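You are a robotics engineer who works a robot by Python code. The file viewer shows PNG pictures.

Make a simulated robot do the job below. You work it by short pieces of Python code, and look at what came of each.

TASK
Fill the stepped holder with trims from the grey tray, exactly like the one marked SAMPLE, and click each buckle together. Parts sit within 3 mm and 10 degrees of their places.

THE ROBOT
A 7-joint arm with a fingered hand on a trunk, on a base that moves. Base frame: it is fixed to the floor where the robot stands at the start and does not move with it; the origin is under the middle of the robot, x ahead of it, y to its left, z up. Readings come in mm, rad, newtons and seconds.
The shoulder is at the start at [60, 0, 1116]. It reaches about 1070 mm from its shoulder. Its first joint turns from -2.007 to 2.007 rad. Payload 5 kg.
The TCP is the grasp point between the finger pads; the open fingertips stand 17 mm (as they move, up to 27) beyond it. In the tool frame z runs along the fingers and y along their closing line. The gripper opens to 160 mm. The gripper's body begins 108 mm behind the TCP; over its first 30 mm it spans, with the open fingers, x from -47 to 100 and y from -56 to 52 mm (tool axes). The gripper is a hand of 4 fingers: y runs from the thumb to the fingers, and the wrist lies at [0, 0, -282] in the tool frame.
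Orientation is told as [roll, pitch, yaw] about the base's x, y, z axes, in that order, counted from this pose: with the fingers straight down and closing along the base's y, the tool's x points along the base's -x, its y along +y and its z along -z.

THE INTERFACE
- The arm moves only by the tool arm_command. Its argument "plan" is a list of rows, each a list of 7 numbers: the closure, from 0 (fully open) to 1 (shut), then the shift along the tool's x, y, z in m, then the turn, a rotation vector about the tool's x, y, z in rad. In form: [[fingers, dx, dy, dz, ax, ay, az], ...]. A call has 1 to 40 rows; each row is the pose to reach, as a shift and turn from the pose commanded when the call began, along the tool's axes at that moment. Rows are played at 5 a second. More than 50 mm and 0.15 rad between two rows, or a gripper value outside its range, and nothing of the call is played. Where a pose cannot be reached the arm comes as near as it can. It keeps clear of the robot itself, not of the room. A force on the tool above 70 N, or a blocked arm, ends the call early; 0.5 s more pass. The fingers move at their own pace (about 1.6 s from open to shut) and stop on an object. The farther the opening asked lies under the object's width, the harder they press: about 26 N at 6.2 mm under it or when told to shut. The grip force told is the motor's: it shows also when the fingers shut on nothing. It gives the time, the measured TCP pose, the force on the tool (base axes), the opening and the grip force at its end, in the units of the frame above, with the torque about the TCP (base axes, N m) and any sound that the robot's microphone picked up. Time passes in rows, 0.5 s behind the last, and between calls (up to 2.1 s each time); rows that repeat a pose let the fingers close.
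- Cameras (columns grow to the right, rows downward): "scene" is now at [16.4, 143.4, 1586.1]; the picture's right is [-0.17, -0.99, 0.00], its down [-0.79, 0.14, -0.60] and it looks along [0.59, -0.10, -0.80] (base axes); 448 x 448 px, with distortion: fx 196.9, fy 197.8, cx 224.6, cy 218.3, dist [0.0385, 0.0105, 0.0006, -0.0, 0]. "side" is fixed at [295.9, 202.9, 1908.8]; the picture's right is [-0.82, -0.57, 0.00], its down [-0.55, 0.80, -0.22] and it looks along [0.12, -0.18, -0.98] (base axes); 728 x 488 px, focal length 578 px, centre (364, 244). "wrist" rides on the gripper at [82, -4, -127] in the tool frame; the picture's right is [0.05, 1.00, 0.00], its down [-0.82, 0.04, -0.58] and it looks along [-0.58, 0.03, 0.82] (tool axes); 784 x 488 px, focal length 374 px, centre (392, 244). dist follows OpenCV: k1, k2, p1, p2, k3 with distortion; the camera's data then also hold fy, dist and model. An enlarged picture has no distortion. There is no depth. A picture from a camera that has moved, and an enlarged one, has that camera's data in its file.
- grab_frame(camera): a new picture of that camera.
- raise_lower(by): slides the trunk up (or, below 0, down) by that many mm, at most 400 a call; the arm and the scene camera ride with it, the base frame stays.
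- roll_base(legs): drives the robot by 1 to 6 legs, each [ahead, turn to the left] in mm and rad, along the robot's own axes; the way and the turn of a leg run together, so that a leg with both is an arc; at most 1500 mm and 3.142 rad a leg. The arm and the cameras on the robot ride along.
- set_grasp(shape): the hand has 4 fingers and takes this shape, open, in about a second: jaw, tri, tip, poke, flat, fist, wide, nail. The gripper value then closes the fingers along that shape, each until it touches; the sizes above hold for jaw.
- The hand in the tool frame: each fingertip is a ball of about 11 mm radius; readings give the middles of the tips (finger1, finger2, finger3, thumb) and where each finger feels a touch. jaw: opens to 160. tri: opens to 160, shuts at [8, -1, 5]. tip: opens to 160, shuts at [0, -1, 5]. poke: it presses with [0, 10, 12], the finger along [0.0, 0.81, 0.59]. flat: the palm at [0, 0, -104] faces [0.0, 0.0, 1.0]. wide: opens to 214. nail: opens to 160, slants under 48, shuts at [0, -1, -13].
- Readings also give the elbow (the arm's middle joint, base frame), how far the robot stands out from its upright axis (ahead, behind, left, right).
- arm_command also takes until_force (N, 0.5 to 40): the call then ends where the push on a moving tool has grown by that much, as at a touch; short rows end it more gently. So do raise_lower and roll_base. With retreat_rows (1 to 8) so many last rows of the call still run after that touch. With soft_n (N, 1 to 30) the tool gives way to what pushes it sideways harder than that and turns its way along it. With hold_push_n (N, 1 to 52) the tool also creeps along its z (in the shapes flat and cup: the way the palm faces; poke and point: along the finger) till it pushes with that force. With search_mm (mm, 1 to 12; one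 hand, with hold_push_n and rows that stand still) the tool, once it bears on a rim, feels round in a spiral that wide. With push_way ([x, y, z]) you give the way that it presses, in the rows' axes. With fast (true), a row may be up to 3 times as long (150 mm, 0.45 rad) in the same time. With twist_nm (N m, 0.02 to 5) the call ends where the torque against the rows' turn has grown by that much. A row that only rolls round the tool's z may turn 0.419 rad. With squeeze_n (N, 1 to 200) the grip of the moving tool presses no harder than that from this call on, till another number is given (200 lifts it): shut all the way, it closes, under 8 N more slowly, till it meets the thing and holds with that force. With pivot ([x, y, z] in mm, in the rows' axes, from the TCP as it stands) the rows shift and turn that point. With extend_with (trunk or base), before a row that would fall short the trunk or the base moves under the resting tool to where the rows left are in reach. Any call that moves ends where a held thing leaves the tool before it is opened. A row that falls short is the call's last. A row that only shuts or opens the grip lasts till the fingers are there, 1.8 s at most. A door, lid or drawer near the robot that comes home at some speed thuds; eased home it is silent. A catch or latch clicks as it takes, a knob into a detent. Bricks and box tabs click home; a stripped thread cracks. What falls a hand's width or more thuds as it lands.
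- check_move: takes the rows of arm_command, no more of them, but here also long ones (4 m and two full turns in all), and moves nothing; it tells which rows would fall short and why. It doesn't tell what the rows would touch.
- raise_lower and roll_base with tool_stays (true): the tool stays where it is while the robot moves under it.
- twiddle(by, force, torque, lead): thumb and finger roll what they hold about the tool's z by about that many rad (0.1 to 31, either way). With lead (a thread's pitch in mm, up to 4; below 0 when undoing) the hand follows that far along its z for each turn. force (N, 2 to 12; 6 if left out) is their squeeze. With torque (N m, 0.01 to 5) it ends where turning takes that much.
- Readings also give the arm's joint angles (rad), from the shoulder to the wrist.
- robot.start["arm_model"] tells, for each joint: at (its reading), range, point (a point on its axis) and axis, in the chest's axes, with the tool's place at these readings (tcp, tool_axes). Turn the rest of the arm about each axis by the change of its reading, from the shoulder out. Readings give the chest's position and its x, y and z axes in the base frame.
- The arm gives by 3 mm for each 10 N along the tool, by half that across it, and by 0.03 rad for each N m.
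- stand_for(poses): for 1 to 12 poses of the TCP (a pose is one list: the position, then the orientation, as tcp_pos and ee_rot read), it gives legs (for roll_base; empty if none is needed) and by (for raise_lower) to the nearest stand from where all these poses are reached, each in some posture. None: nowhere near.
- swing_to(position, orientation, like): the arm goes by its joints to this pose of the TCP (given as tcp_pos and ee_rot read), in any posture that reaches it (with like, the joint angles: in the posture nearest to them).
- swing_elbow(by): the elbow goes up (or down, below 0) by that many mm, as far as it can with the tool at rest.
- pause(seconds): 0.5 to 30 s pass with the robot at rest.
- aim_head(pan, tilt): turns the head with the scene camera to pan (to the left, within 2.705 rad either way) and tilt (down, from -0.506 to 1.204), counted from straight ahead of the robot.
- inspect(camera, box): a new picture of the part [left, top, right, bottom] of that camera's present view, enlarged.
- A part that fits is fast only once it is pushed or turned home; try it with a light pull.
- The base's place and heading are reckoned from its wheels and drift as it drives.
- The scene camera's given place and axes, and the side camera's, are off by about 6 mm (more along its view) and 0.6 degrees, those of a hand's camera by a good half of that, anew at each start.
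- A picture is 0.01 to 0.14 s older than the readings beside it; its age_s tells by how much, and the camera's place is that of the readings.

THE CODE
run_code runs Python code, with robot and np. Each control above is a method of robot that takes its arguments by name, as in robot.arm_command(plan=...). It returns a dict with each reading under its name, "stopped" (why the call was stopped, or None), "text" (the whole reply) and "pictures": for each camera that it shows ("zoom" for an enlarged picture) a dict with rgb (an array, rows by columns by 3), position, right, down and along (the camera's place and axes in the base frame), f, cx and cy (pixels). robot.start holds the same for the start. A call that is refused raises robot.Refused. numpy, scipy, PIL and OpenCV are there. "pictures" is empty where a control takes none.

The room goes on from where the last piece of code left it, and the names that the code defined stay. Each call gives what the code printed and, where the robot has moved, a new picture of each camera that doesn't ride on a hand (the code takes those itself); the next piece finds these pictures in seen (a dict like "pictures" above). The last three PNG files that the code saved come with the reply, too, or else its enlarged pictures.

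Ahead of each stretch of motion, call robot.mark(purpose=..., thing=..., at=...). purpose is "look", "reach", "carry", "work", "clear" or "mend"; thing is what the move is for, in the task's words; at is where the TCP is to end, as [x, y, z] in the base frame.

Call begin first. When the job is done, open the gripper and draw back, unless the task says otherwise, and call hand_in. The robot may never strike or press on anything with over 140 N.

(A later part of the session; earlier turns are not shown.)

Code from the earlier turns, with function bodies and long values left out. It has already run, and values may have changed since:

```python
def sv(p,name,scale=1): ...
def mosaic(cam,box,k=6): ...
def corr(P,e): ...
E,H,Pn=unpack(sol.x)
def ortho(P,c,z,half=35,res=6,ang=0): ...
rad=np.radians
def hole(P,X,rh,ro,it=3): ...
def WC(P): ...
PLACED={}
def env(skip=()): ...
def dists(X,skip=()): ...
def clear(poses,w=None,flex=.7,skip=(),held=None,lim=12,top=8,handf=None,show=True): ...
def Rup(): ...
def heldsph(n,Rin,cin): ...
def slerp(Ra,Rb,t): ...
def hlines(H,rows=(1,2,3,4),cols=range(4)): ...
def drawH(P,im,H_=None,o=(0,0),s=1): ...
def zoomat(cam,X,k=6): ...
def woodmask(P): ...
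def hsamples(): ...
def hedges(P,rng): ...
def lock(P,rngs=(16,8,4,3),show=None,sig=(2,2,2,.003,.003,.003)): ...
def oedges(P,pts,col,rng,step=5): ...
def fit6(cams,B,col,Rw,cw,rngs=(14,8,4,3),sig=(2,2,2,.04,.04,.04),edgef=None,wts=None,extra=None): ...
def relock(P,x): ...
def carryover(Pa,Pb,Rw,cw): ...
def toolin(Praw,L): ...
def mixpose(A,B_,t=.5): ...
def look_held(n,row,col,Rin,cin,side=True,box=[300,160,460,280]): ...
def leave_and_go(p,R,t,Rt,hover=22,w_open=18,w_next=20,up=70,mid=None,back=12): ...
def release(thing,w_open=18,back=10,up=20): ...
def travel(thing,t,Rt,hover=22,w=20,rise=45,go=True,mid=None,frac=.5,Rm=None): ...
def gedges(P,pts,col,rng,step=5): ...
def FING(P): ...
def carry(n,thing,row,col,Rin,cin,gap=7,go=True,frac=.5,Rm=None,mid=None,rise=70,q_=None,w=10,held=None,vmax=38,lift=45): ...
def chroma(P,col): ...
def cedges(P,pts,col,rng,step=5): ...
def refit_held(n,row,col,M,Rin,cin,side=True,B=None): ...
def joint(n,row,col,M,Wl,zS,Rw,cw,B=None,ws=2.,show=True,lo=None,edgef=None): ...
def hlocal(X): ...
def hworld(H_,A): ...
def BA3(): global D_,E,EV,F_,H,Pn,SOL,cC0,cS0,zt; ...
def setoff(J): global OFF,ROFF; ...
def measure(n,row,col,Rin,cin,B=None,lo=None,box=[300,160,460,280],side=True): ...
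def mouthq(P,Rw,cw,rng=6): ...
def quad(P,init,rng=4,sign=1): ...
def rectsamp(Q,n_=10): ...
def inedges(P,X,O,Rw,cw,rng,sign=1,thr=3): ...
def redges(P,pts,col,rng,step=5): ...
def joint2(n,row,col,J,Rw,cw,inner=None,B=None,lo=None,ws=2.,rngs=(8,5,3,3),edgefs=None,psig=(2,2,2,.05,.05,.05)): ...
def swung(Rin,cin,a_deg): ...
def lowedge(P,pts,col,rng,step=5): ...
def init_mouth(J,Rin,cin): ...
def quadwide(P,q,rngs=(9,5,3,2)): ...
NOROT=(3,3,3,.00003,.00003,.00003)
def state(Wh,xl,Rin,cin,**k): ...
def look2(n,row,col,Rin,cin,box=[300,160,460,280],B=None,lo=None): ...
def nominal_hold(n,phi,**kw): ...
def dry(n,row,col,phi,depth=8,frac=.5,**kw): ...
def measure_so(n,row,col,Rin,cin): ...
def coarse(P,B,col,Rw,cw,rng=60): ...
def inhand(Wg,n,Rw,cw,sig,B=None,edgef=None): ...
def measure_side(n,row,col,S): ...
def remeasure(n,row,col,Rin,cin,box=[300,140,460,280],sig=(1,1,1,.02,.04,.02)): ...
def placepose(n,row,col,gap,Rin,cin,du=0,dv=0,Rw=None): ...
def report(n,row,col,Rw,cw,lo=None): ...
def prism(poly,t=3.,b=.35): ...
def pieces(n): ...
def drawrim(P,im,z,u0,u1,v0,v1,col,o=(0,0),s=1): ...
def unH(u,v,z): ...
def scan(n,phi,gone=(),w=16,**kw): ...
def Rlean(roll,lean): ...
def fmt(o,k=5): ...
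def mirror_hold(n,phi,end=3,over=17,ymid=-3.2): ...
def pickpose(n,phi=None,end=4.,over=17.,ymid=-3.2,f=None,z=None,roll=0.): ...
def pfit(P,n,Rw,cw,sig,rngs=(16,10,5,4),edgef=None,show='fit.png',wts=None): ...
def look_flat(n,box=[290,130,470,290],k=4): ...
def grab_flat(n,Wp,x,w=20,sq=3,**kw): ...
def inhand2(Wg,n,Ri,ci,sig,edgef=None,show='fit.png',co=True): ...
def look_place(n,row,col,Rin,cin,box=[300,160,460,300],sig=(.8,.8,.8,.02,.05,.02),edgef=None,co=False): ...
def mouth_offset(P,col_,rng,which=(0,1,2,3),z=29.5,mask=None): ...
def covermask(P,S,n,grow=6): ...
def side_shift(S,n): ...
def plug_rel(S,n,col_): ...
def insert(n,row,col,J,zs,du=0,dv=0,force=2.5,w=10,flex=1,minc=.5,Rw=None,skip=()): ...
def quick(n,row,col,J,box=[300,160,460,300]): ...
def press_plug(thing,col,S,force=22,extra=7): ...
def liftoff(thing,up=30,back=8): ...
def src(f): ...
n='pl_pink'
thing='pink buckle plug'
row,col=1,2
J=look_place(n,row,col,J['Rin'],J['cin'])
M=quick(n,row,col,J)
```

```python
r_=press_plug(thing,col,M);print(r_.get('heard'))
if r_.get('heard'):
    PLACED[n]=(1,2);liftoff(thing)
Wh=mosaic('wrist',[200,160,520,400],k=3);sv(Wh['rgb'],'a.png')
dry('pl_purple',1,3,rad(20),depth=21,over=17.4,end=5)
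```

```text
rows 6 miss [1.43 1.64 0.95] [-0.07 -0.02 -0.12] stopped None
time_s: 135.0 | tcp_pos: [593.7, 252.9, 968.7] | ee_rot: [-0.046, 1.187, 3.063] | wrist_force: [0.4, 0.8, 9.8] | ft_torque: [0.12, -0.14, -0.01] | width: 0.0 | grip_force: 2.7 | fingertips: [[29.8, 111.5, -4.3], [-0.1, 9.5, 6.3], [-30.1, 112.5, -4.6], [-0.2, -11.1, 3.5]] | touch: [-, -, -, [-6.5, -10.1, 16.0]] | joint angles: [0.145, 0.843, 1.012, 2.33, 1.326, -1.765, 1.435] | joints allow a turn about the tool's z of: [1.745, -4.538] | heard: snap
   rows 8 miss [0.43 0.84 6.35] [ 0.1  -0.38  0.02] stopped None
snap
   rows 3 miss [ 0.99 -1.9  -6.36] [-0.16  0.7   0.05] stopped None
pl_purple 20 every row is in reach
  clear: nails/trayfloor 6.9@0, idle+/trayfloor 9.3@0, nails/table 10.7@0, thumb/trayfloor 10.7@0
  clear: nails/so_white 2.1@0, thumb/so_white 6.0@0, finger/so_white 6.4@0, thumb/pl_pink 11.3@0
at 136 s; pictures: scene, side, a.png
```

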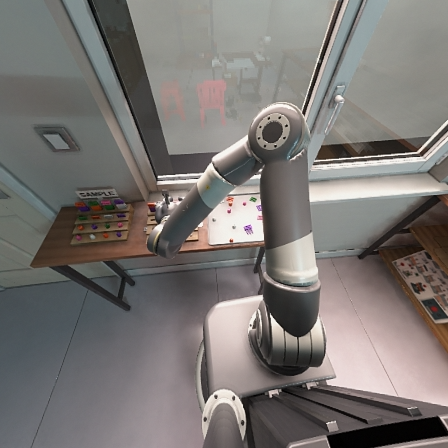

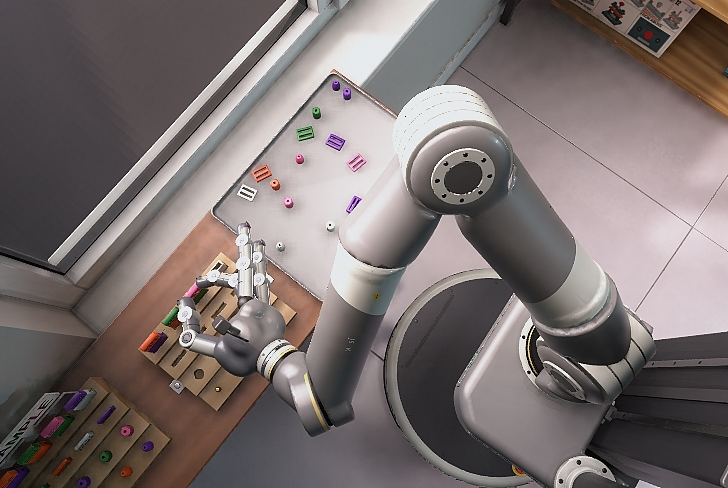

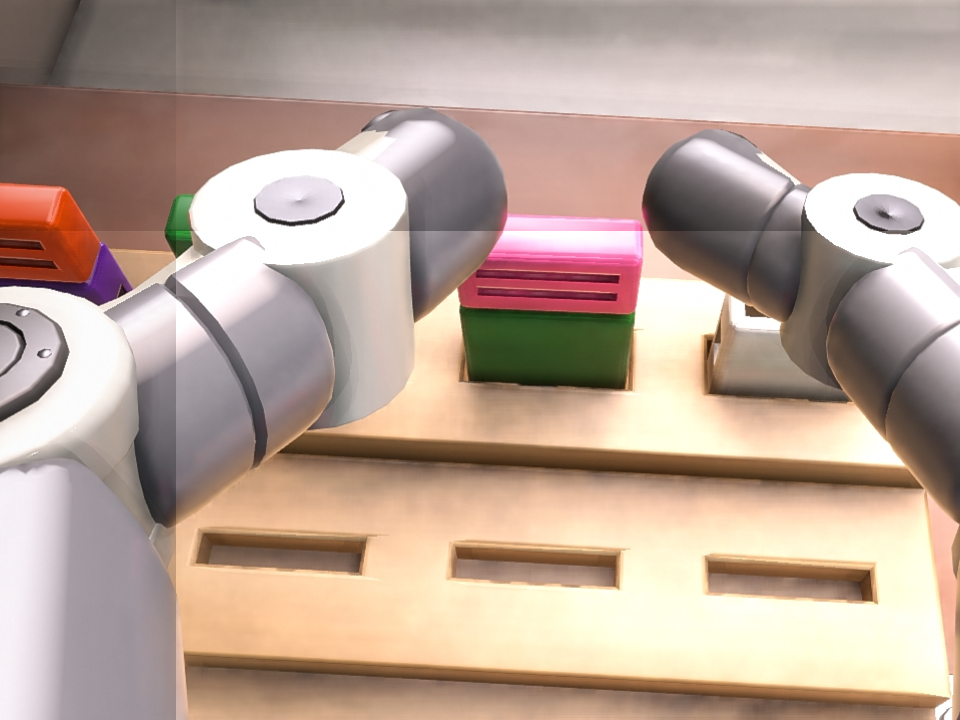

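```python
n='pl_purple';thing='purple buckle plug';row,col=1,3;KW=dict(phi=rad(20),over=17.2,end=5)
t,Rt=pickpose(n,**KW)
r_=travel(thing,t,Rt)
if r_: Wp,x=look_flat(n,k=6)
```

```text
clear: > 12
   15 every row is in reach
time_s: 139.4 | tcp_pos: [491.0, -43.4, 915.5] | ee_rot: [0.002, -0.356, -3.023] | wrist_force: [-0.5, -0.9, -0.5] | ft_torque: [-0.01, 0.0, -0.01] | width: 20.6 | grip_force: 0.1 | fingertips: [[30.0, 124.6, -15.5], [0.4, 20.5, 5.9], [-29.6, 125.5, -14.6], [-0.1, -22.3, 3.7]] | joint angles: [0.956, 1.049, 1.312, 1.85, 2.808, -1.824, -0.419] | joints allow a turn about the tool's z of: [3.491, -3.142]
   rows 15 miss [ 0.82 -0.66  1.85] [-0.16  0.38 -0.39] stopped None
pfit n [224, 71, 30, 47] med 0.37 shift [-0.85  0.13 -1.16] [ 0.01 -0.17 -0.18]
  from map [-2.16  0.91] -0.18 z -1.16
at 139 s; pictures: scene, side, a.png
```

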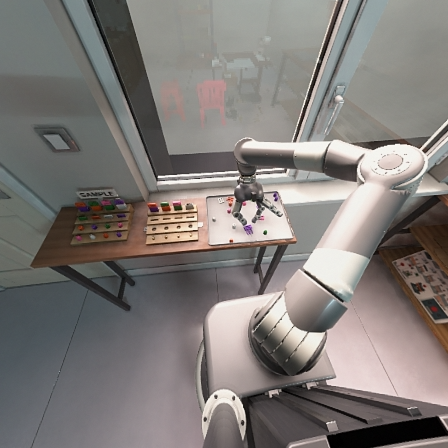

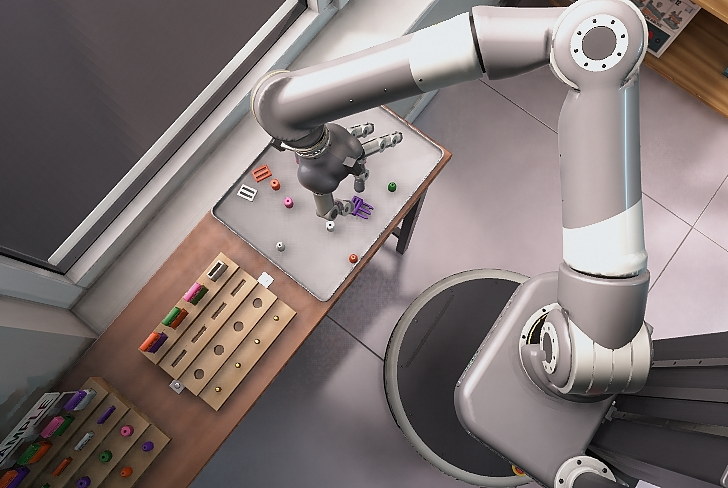

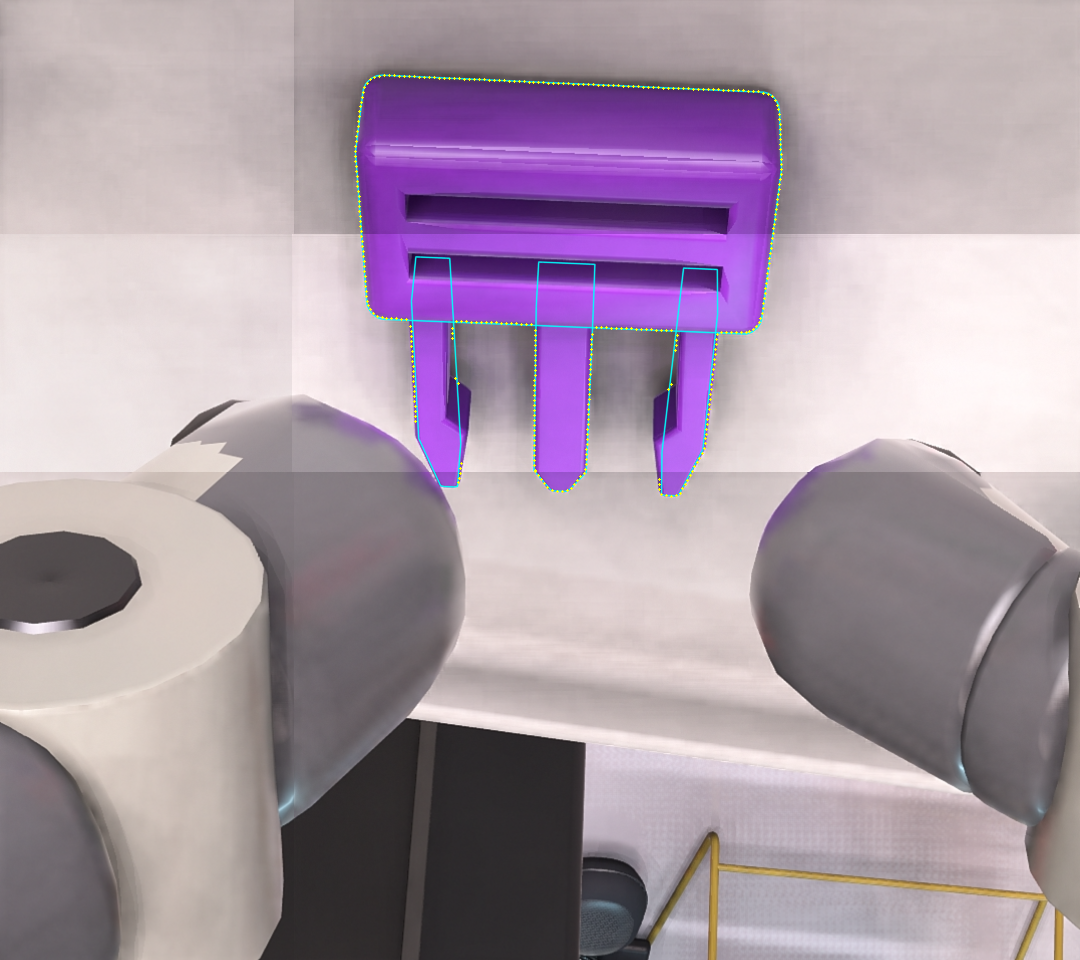

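```python
OFF=np.array([1.4,1.6,.3])
Rin,cin,Wg,ok=grab_flat(n,Wp,x,**KW)
if ok:
    r_=carry(n,thing,row,col,Rin,cin,gap=6.5)
    if r_: J=look_place(n,row,col,Rin,cin);plug_rel(J,n,col)
```

```text
time_s: 141.6 | tcp_pos: [488.8, -43.1, 890.4] | ee_rot: [0.0, -0.349, -3.016] | wrist_force: [1.0, -2.2, 4.3] | mean force: [-0.03, -0.15, 1.93] | ft_torque: [-0.04, -0.01, 0.02] | width: 6.7 | grip_force: 2.7 | fingertips: [[30.0, 124.6, -15.5], [-0.2, 14.8, 7.1], [-29.6, 125.5, -14.6], [0.4, -18.7, 4.7]] | touch: [-, [3.0, 13.0, 17.0], -, [-0.1, -19.9, 19.1]] | joint angles: [0.953, 1.086, 1.288, 1.871, 2.744, -1.778, -0.428] | joints allow a turn about the tool's z of: [3.665, -3.316]
   rows 7 miss [ 0.79 -1.25 -0.09] [ 0.   -0.    0.15] stopped None
  coarse [-14  -6] pfit n [150, 45, 18] med 0.25 shift [ 0.34 -0.03  0.26] [ 0.06 -0.05 -0.36]
  in hand off plan (a,w,n) [ 0.56  1.06 -0.1 ] [ 0.06 -0.05 -0.36]
  held
  clear: > 12
   17 every row is in reach
time_s: 145.4 | tcp_pos: [584.4, 202.1, 979.5] | ee_rot: [0.005, 1.218, 3.084] | wrist_force: [-0.1, 0.5, 0.7] | ft_torque: [0.02, -0.01, 0.0] | width: 7.2 | grip_force: 3.3 | fingertips: [[29.5, 110.3, -4.9], [0.0, 14.4, 7.4], [-30.4, 111.7, -5.4], [0.4, -17.5, 3.6]] | touch: [-, [1.8, 13.3, 17.4], -, [-2.3, -21.4, 18.7]] | joint angles: [0.236, 0.782, 1.014, 2.436, 1.311, -1.794, 1.492] | joints allow a turn about the tool's z of: [1.571, -4.538]
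   rows 17 miss [ 0.76  0.55 -0.5 ] [0.27 0.15 0.03] stopped None
lock n 199 med 0.75 [1.46 1.29 0.08] [0. 0. 0.]
pfit n [150, 41, 19] med 0.23 shift [-0.04  0.18 -0.1 ] [-0.46  0.91  0.58]
foot off slot (u,v,z) [-0.47  1.35  5.93] tilt about u,v,z [-0.43  1.09 -0.58]
mouth wrist {'back': (-1.1, 200, 8), 'front': (-0.95, 391, 24), 'right': (0.15, 311, 5)} 
mouth side {'back': (-0.2, 176, 8), 'front': (-0.2, 114, 12)} 
plug side shift [ 0.18 -0.11]
at 145 s; pictures: scene, side, lock.png, fit.png, side.png
```

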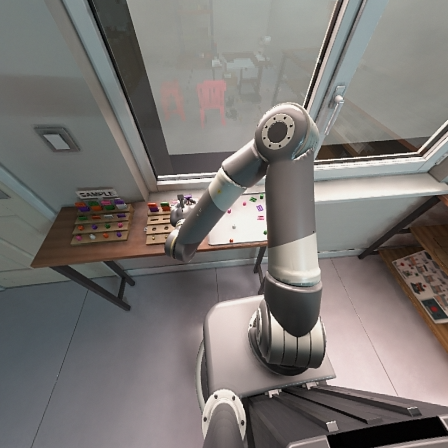

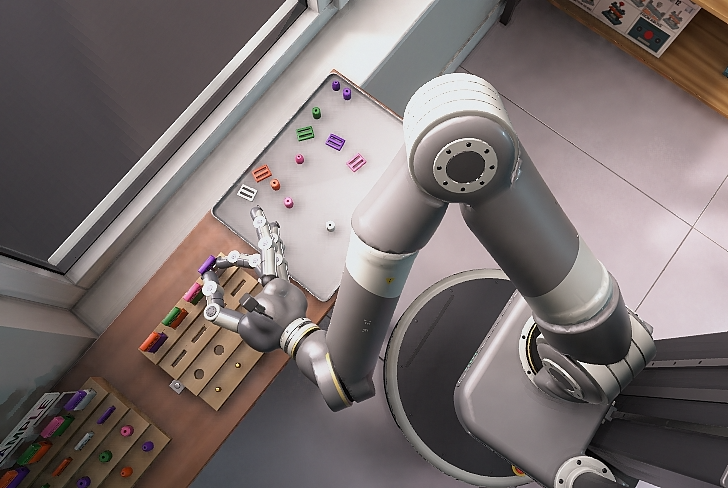

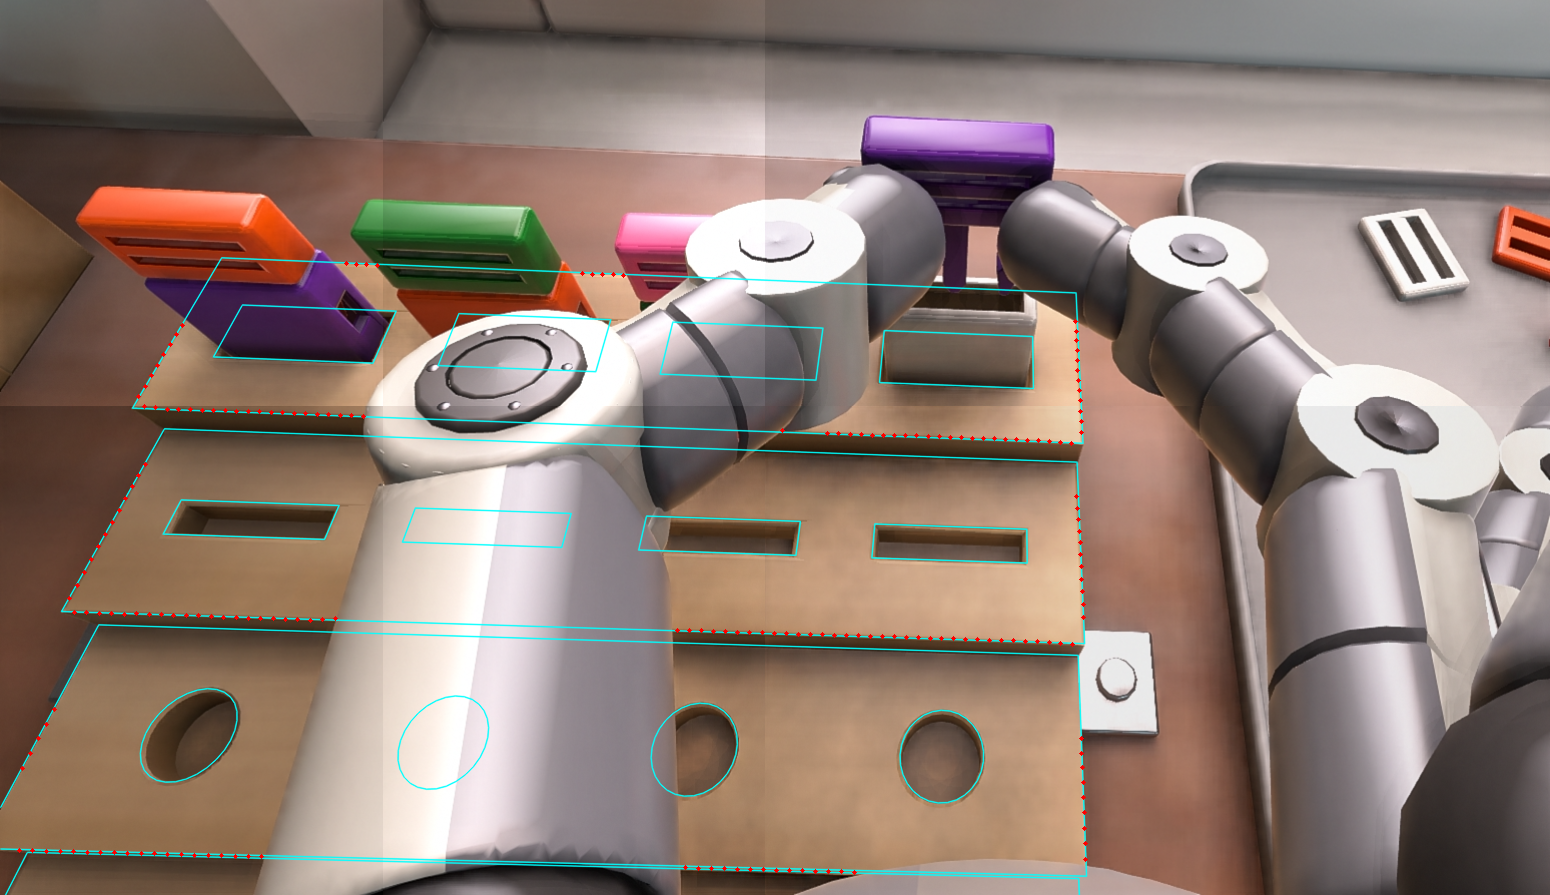

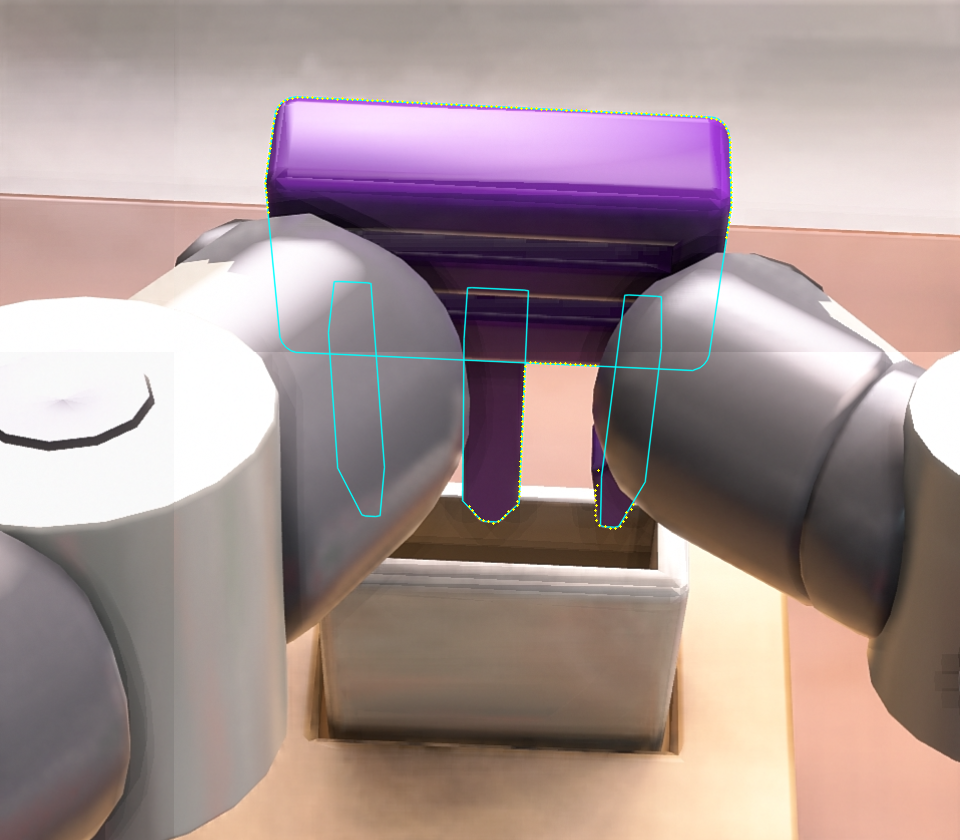

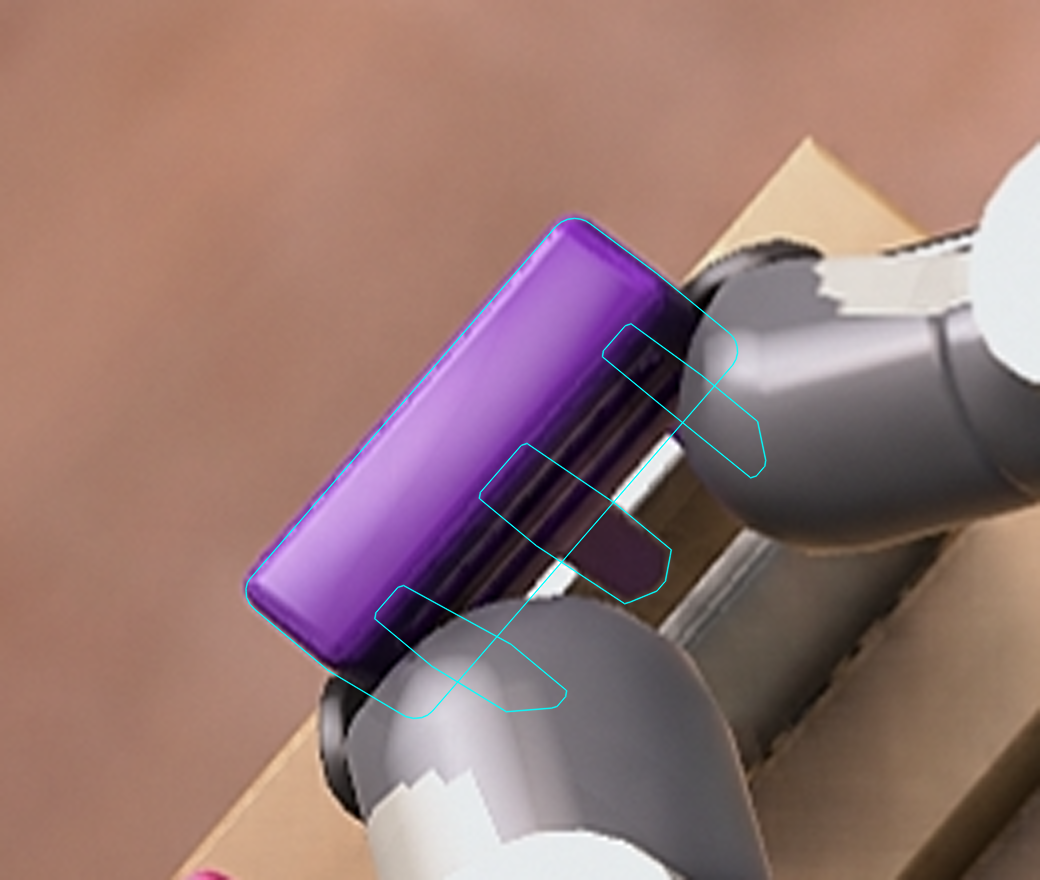

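```python
robot.mark(purpose='carry',thing=thing,at=list(map(float,J['pL']+OFF-[0,0,27])))
r_=insert(n,row,col,J,[4,2.5,1.5],du=-.2,dv=.8,skip=('so_white',))
M=quick(n,row,col,J);plug_rel(dict(M,zS=zoomat('side',M['cw'])),n,col)
```

```text
clear: > 12
time_s: 146.4 | tcp_pos: [583.8, 202.2, 974.2] | ee_rot: [-0.011, 1.235, 3.075] | wrist_force: [-0.8, 0.1, 0.2] | ft_torque: [-0.02, 0.04, -0.02] | width: 7.2 | grip_force: 3.4 | fingertips: [[29.5, 110.3, -4.9], [0.0, 14.4, 7.4], [-30.4, 111.7, -5.4], [0.4, -17.5, 3.6]] | touch: [-, [1.8, 12.9, 18.3], -, [-1.9, -21.2, 19.1]] | joint angles: [0.223, 0.801, 0.986, 2.443, 1.283, -1.826, 1.531] | joints allow a turn about the tool's z of: [1.571, -4.712]
   rows 3 miss [ 1.87  1.82 -0.14] [ 0.    0.1  -0.08] stopped None
lock n 192 med 0.55 [1.33 1.07 0.02] [0. 0. 0.]
foot off slot (u,v,z) [0.51 0.54 1.04] tilt about u,v,z [-0.    0.02 -0.12]
mouth wrist {'back': (-1.05, 216, 7), 'front': (-1.1, 288, 18), 'right': (0.1, 248, 2)} 
mouth side {'front': (-0.2, 83, 13)} 
plug side shift [0.26 0.12]
at 146 s; pictures: scene, side, a.png
```

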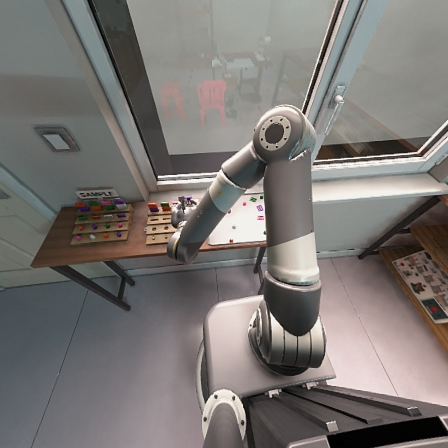

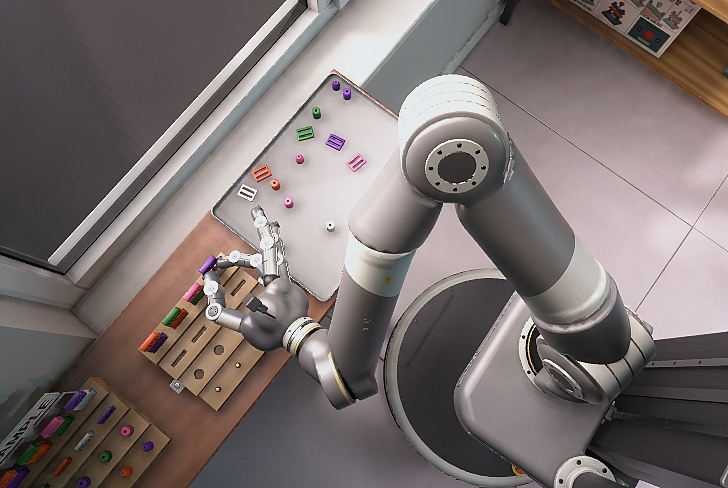

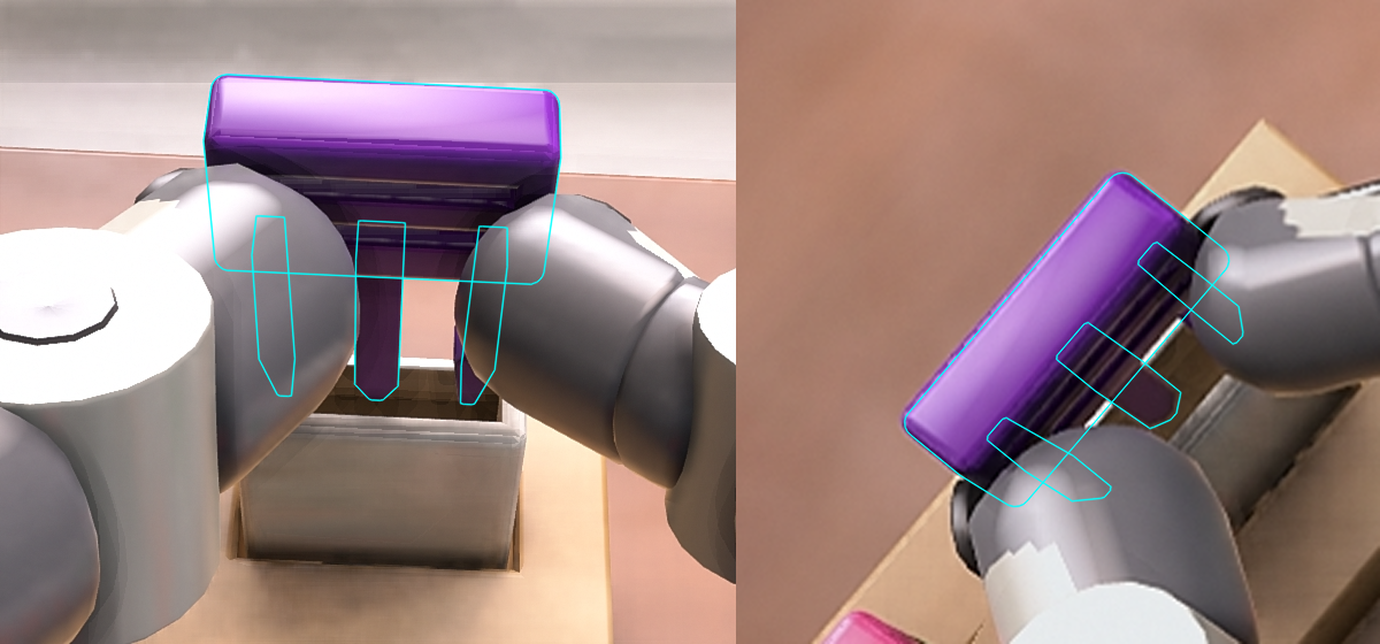

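```python
r_=insert(n,row,col,M,[0,-1.8,-3.8],du=0.,dv=.3,skip=('so_white',))
M=quick(n,row,col,J)
```

```text
clear: > 12
time_s: 147.3 | tcp_pos: [582.4, 202.0, 969.5] | ee_rot: [-0.014, 1.235, 3.07] | wrist_force: [0.6, -0.7, 0.0] | ft_torque: [0.04, -0.01, -0.01] | width: 7.2 | grip_force: 3.1 | fingertips: [[29.5, 110.3, -4.9], [0.0, 14.4, 7.4], [-30.4, 111.7, -5.4], [0.4, -17.5, 3.6]] | touch: [-, [1.7, 12.6, 16.8], -, [-2.7, -21.7, 18.8]] | joint angles: [0.215, 0.81, 0.974, 2.445, 1.279, -1.836, 1.543] | joints allow a turn about the tool's z of: [1.571, -4.712]
   rows 3 miss [0.3  2.13 0.46] [ 0.06  0.1  -0.2 ] stopped None
lock n 193 med 0.81 [ 1.49  0.06 -0.02] [0. 0. 0.]
foot off slot (u,v,z) [-0.76  0.17 -3.45] tilt about u,v,z [ 0.03  0.06 -0.09]
at 147 s; pictures: scene, side, a.png
```

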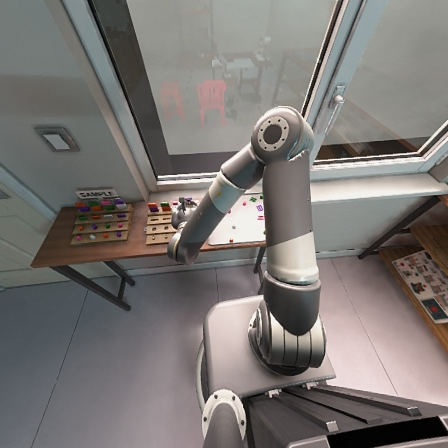

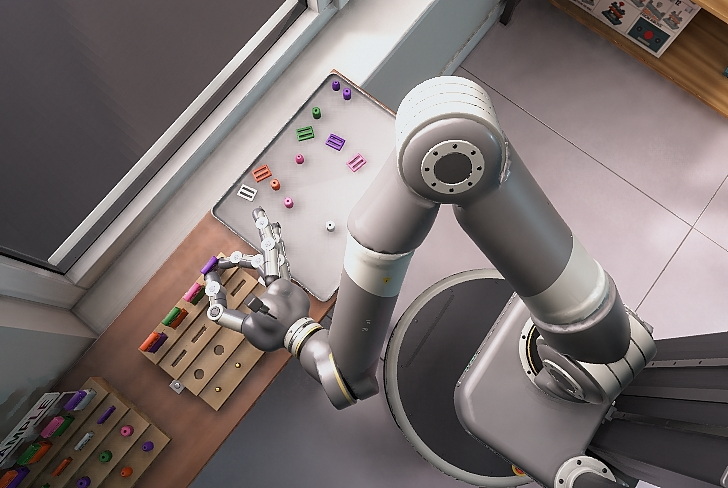

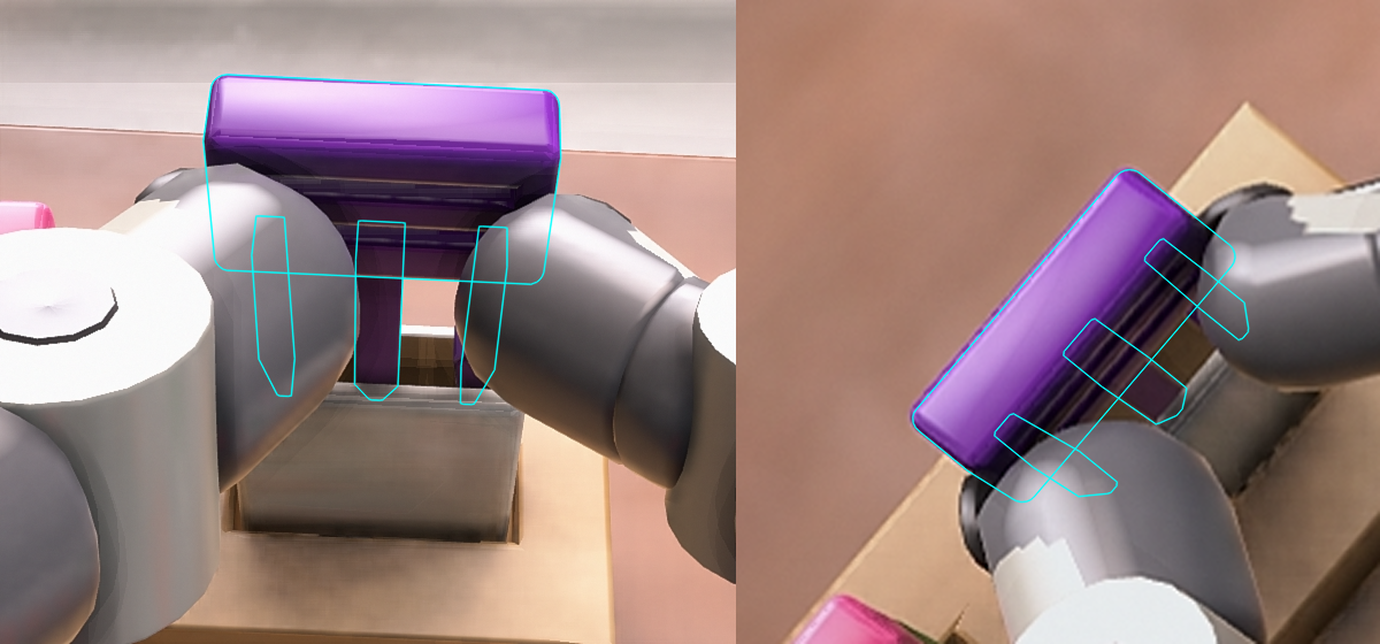

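```python
r_=insert(n,row,col,M,[-6,-9,-13,-17,-19.3,-20.6],du=-.6,dv=.15,skip=('so_white',))
M=quick(n,row,col,J);setoff(M)
```

```text
clear: > 12
time_s: 148.9 | tcp_pos: [584.0, 200.7, 951.2] | ee_rot: [-0.008, 1.241, 3.081] | wrist_force: [-0.1, -0.4, -0.2] | ft_torque: [-0.02, 0.0, -0.02] | width: 7.2 | grip_force: 3.3 | fingertips: [[29.5, 110.3, -4.9], [0.0, 14.4, 7.4], [-30.4, 111.7, -5.4], [0.4, -17.5, 3.6]] | touch: [-, [1.7, 13.1, 17.9], -, [-1.0, -21.6, 18.8]] | joint angles: [0.192, 0.866, 0.93, 2.433, 1.25, -1.883, 1.58] | joints allow a turn about the tool's z of: [2.094, -4.712]
   rows 6 miss [ 2.51  0.95 -1.04] [-0.08 -0.24  0.11] stopped None
lock n 167 med 0.51 [ 1.21 -0.01 -0.12] [0. 0. 0.]
foot off slot (u,v,z) [  1.65   0.13 -21.98] tilt about u,v,z [ 0.01 -0.26  0.23]
OFF [ 0.12  1.18 -0.14] [-0.  0.  0.]
at 149 s; pictures: scene, side, a.png
```

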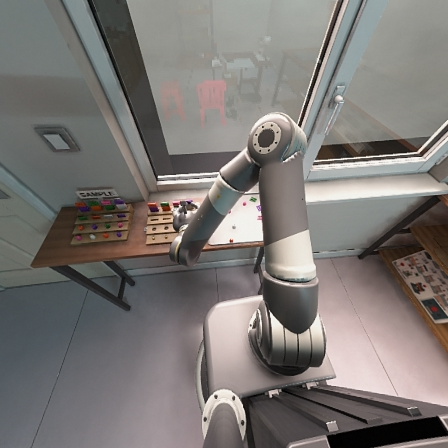

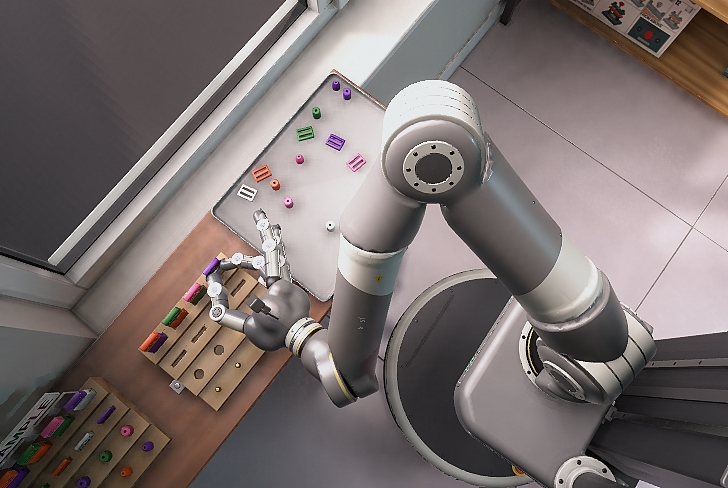

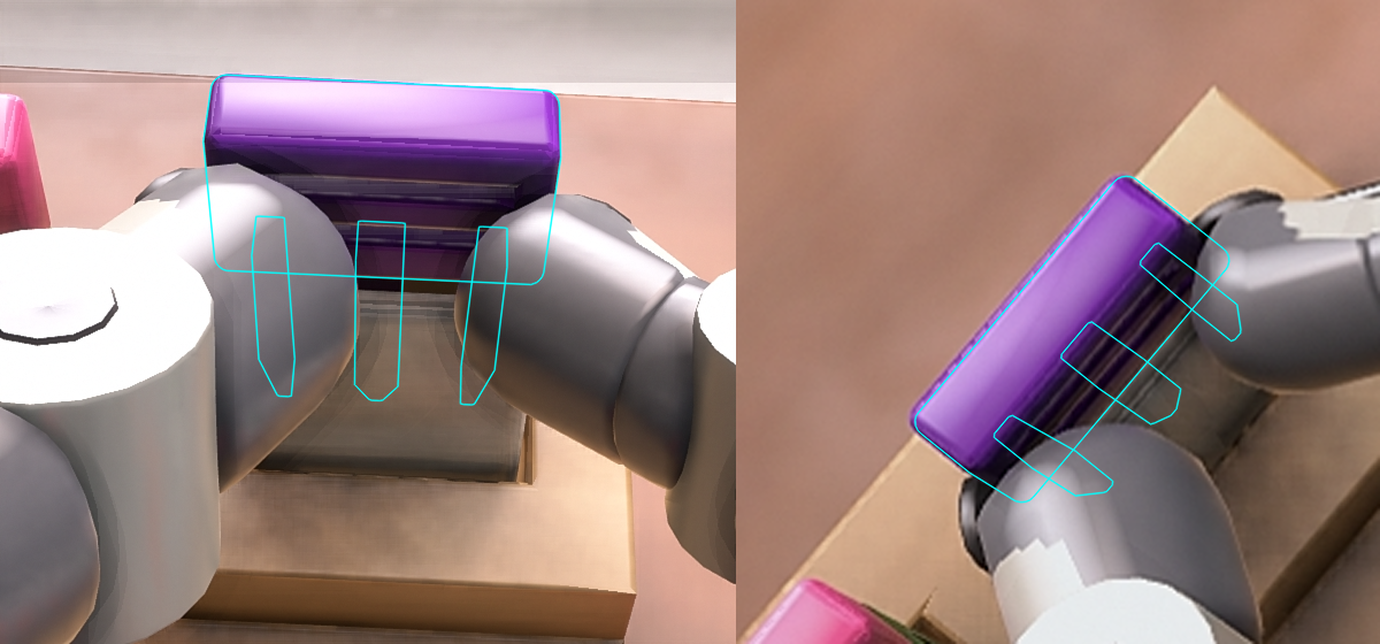

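```python
r_=press_plug(thing,col,M);print(r_.get('heard'))
if r_.get('heard'):
    PLACED[n]=(1,3);liftoff(thing)
Wh=mosaic('wrist',[0,130,620,488],k=2.5);sv(Wh['rgb'],'a.png')
```

```text
rows 6 miss [-0.63  1.68  1.02] [-0.07  0.02 -0.12] stopped None
time_s: 153.0 | tcp_pos: [589.8, 203.9, 969.2] | ee_rot: [-0.029, 1.254, 3.067] | wrist_force: [-1.2, -0.3, 14.7] | ft_torque: [0.18, -0.24, 0.01] | width: 0.2 | grip_force: 3.2 | fingertips: [[29.4, 109.3, -4.6], [-0.6, 10.1, 7.5], [-29.9, 110.9, -4.1], [-0.6, -9.5, 3.9]] | touch: [-, -, -, [-5.6, -8.9, 15.8]] | joint angles: [0.215, 0.831, 0.96, 2.431, 1.25, -1.85, 1.548] | joints allow a turn about the tool's z of: [2.094, -4.712] | heard: snap
   rows 8 miss [0.57 3.08 7.72] [ 0.26 -0.75  0.22] stopped None
snap
   rows 3 miss [-0.1   3.11 -6.61] [-0.18  1.04 -0.11] stopped None
at 154 s; pictures: scene, side, a.png
```

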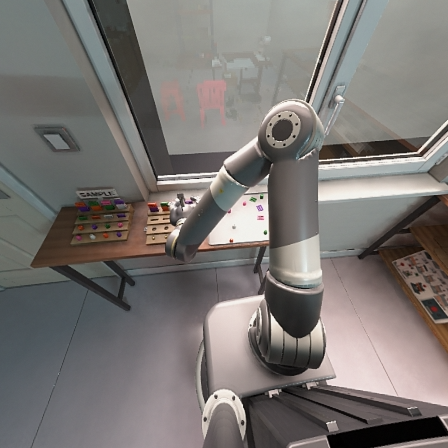

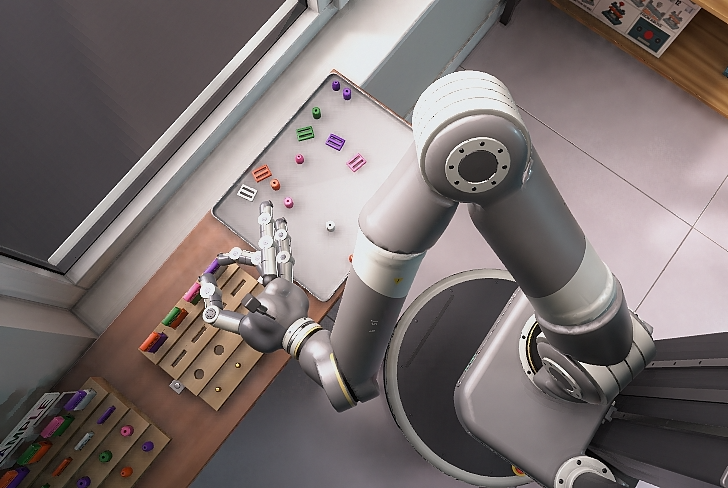

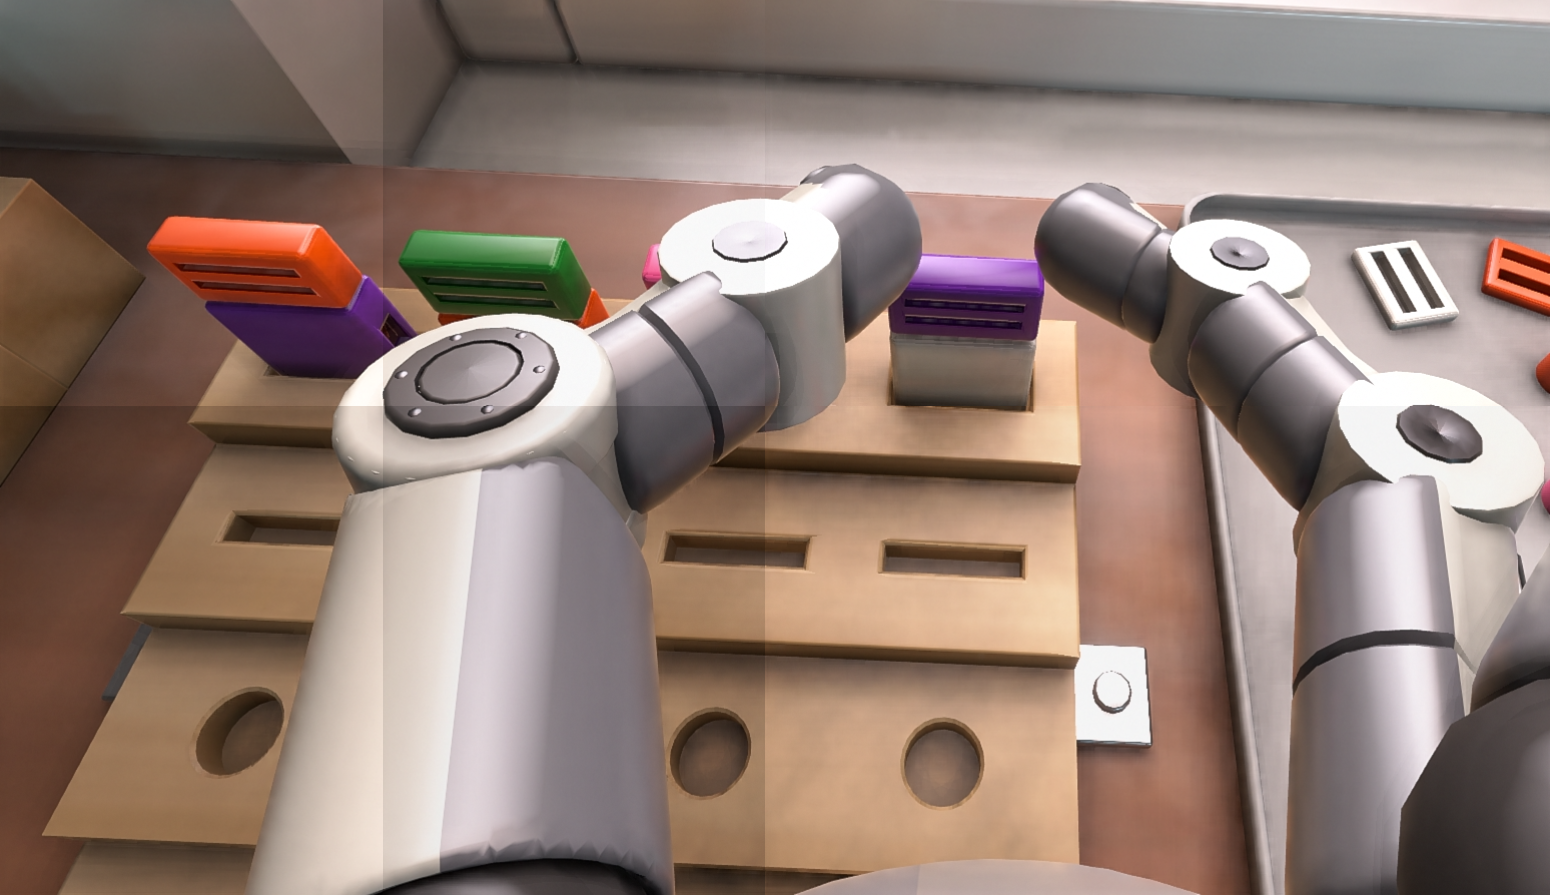

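```python
Wq=mosaic('wrist',[250,330,440,470],k=6);im=Wq['rgb'].copy()
Wl=mosaic('wrist',[0,130,620,488],k=2.5);Ll,xl=lock(Wl,sig=NOROT)
L=corr(WC(Wq),xl);im2=im.copy();drawH(L,im2);sv(im,'a.png');sv(im2,'b.png')
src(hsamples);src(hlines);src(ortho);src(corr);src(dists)
```

```text
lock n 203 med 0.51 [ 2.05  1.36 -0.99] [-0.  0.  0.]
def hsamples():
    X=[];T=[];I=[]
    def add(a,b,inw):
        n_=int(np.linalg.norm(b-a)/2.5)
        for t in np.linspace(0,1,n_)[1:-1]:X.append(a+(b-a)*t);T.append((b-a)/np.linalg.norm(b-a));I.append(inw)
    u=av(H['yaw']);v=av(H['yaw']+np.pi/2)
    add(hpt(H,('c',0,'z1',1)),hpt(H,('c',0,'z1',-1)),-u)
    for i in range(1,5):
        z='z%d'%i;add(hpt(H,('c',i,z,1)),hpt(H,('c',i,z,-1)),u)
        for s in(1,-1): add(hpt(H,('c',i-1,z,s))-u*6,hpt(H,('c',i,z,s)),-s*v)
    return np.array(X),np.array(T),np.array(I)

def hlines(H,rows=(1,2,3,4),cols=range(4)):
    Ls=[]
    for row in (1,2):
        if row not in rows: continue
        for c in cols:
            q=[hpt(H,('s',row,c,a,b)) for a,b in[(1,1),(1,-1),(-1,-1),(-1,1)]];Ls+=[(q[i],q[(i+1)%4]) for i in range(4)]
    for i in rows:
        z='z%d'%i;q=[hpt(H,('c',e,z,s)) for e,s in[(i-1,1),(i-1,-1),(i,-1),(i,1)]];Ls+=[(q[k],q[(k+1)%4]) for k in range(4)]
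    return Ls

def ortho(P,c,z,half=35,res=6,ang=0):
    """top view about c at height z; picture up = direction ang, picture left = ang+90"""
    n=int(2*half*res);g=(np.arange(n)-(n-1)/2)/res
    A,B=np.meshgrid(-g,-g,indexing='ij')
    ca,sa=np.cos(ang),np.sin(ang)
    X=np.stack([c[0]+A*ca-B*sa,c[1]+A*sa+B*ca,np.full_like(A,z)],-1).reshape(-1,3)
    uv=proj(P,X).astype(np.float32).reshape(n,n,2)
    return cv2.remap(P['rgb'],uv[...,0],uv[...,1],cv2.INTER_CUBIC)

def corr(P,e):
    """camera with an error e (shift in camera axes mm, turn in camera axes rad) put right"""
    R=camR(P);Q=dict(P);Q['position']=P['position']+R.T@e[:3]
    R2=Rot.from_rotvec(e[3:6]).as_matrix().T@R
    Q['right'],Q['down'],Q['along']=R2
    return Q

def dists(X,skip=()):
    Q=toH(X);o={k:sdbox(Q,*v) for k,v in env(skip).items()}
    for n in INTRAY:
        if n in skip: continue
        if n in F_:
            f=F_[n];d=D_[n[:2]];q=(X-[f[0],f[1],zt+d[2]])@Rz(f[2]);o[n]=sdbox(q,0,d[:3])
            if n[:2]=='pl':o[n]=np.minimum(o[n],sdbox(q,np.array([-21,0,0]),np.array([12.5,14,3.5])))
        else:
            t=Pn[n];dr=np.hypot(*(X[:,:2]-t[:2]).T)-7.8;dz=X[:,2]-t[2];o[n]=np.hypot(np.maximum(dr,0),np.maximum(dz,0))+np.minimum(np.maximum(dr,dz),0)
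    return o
at 154 s; pictures: a.png, b.png
```

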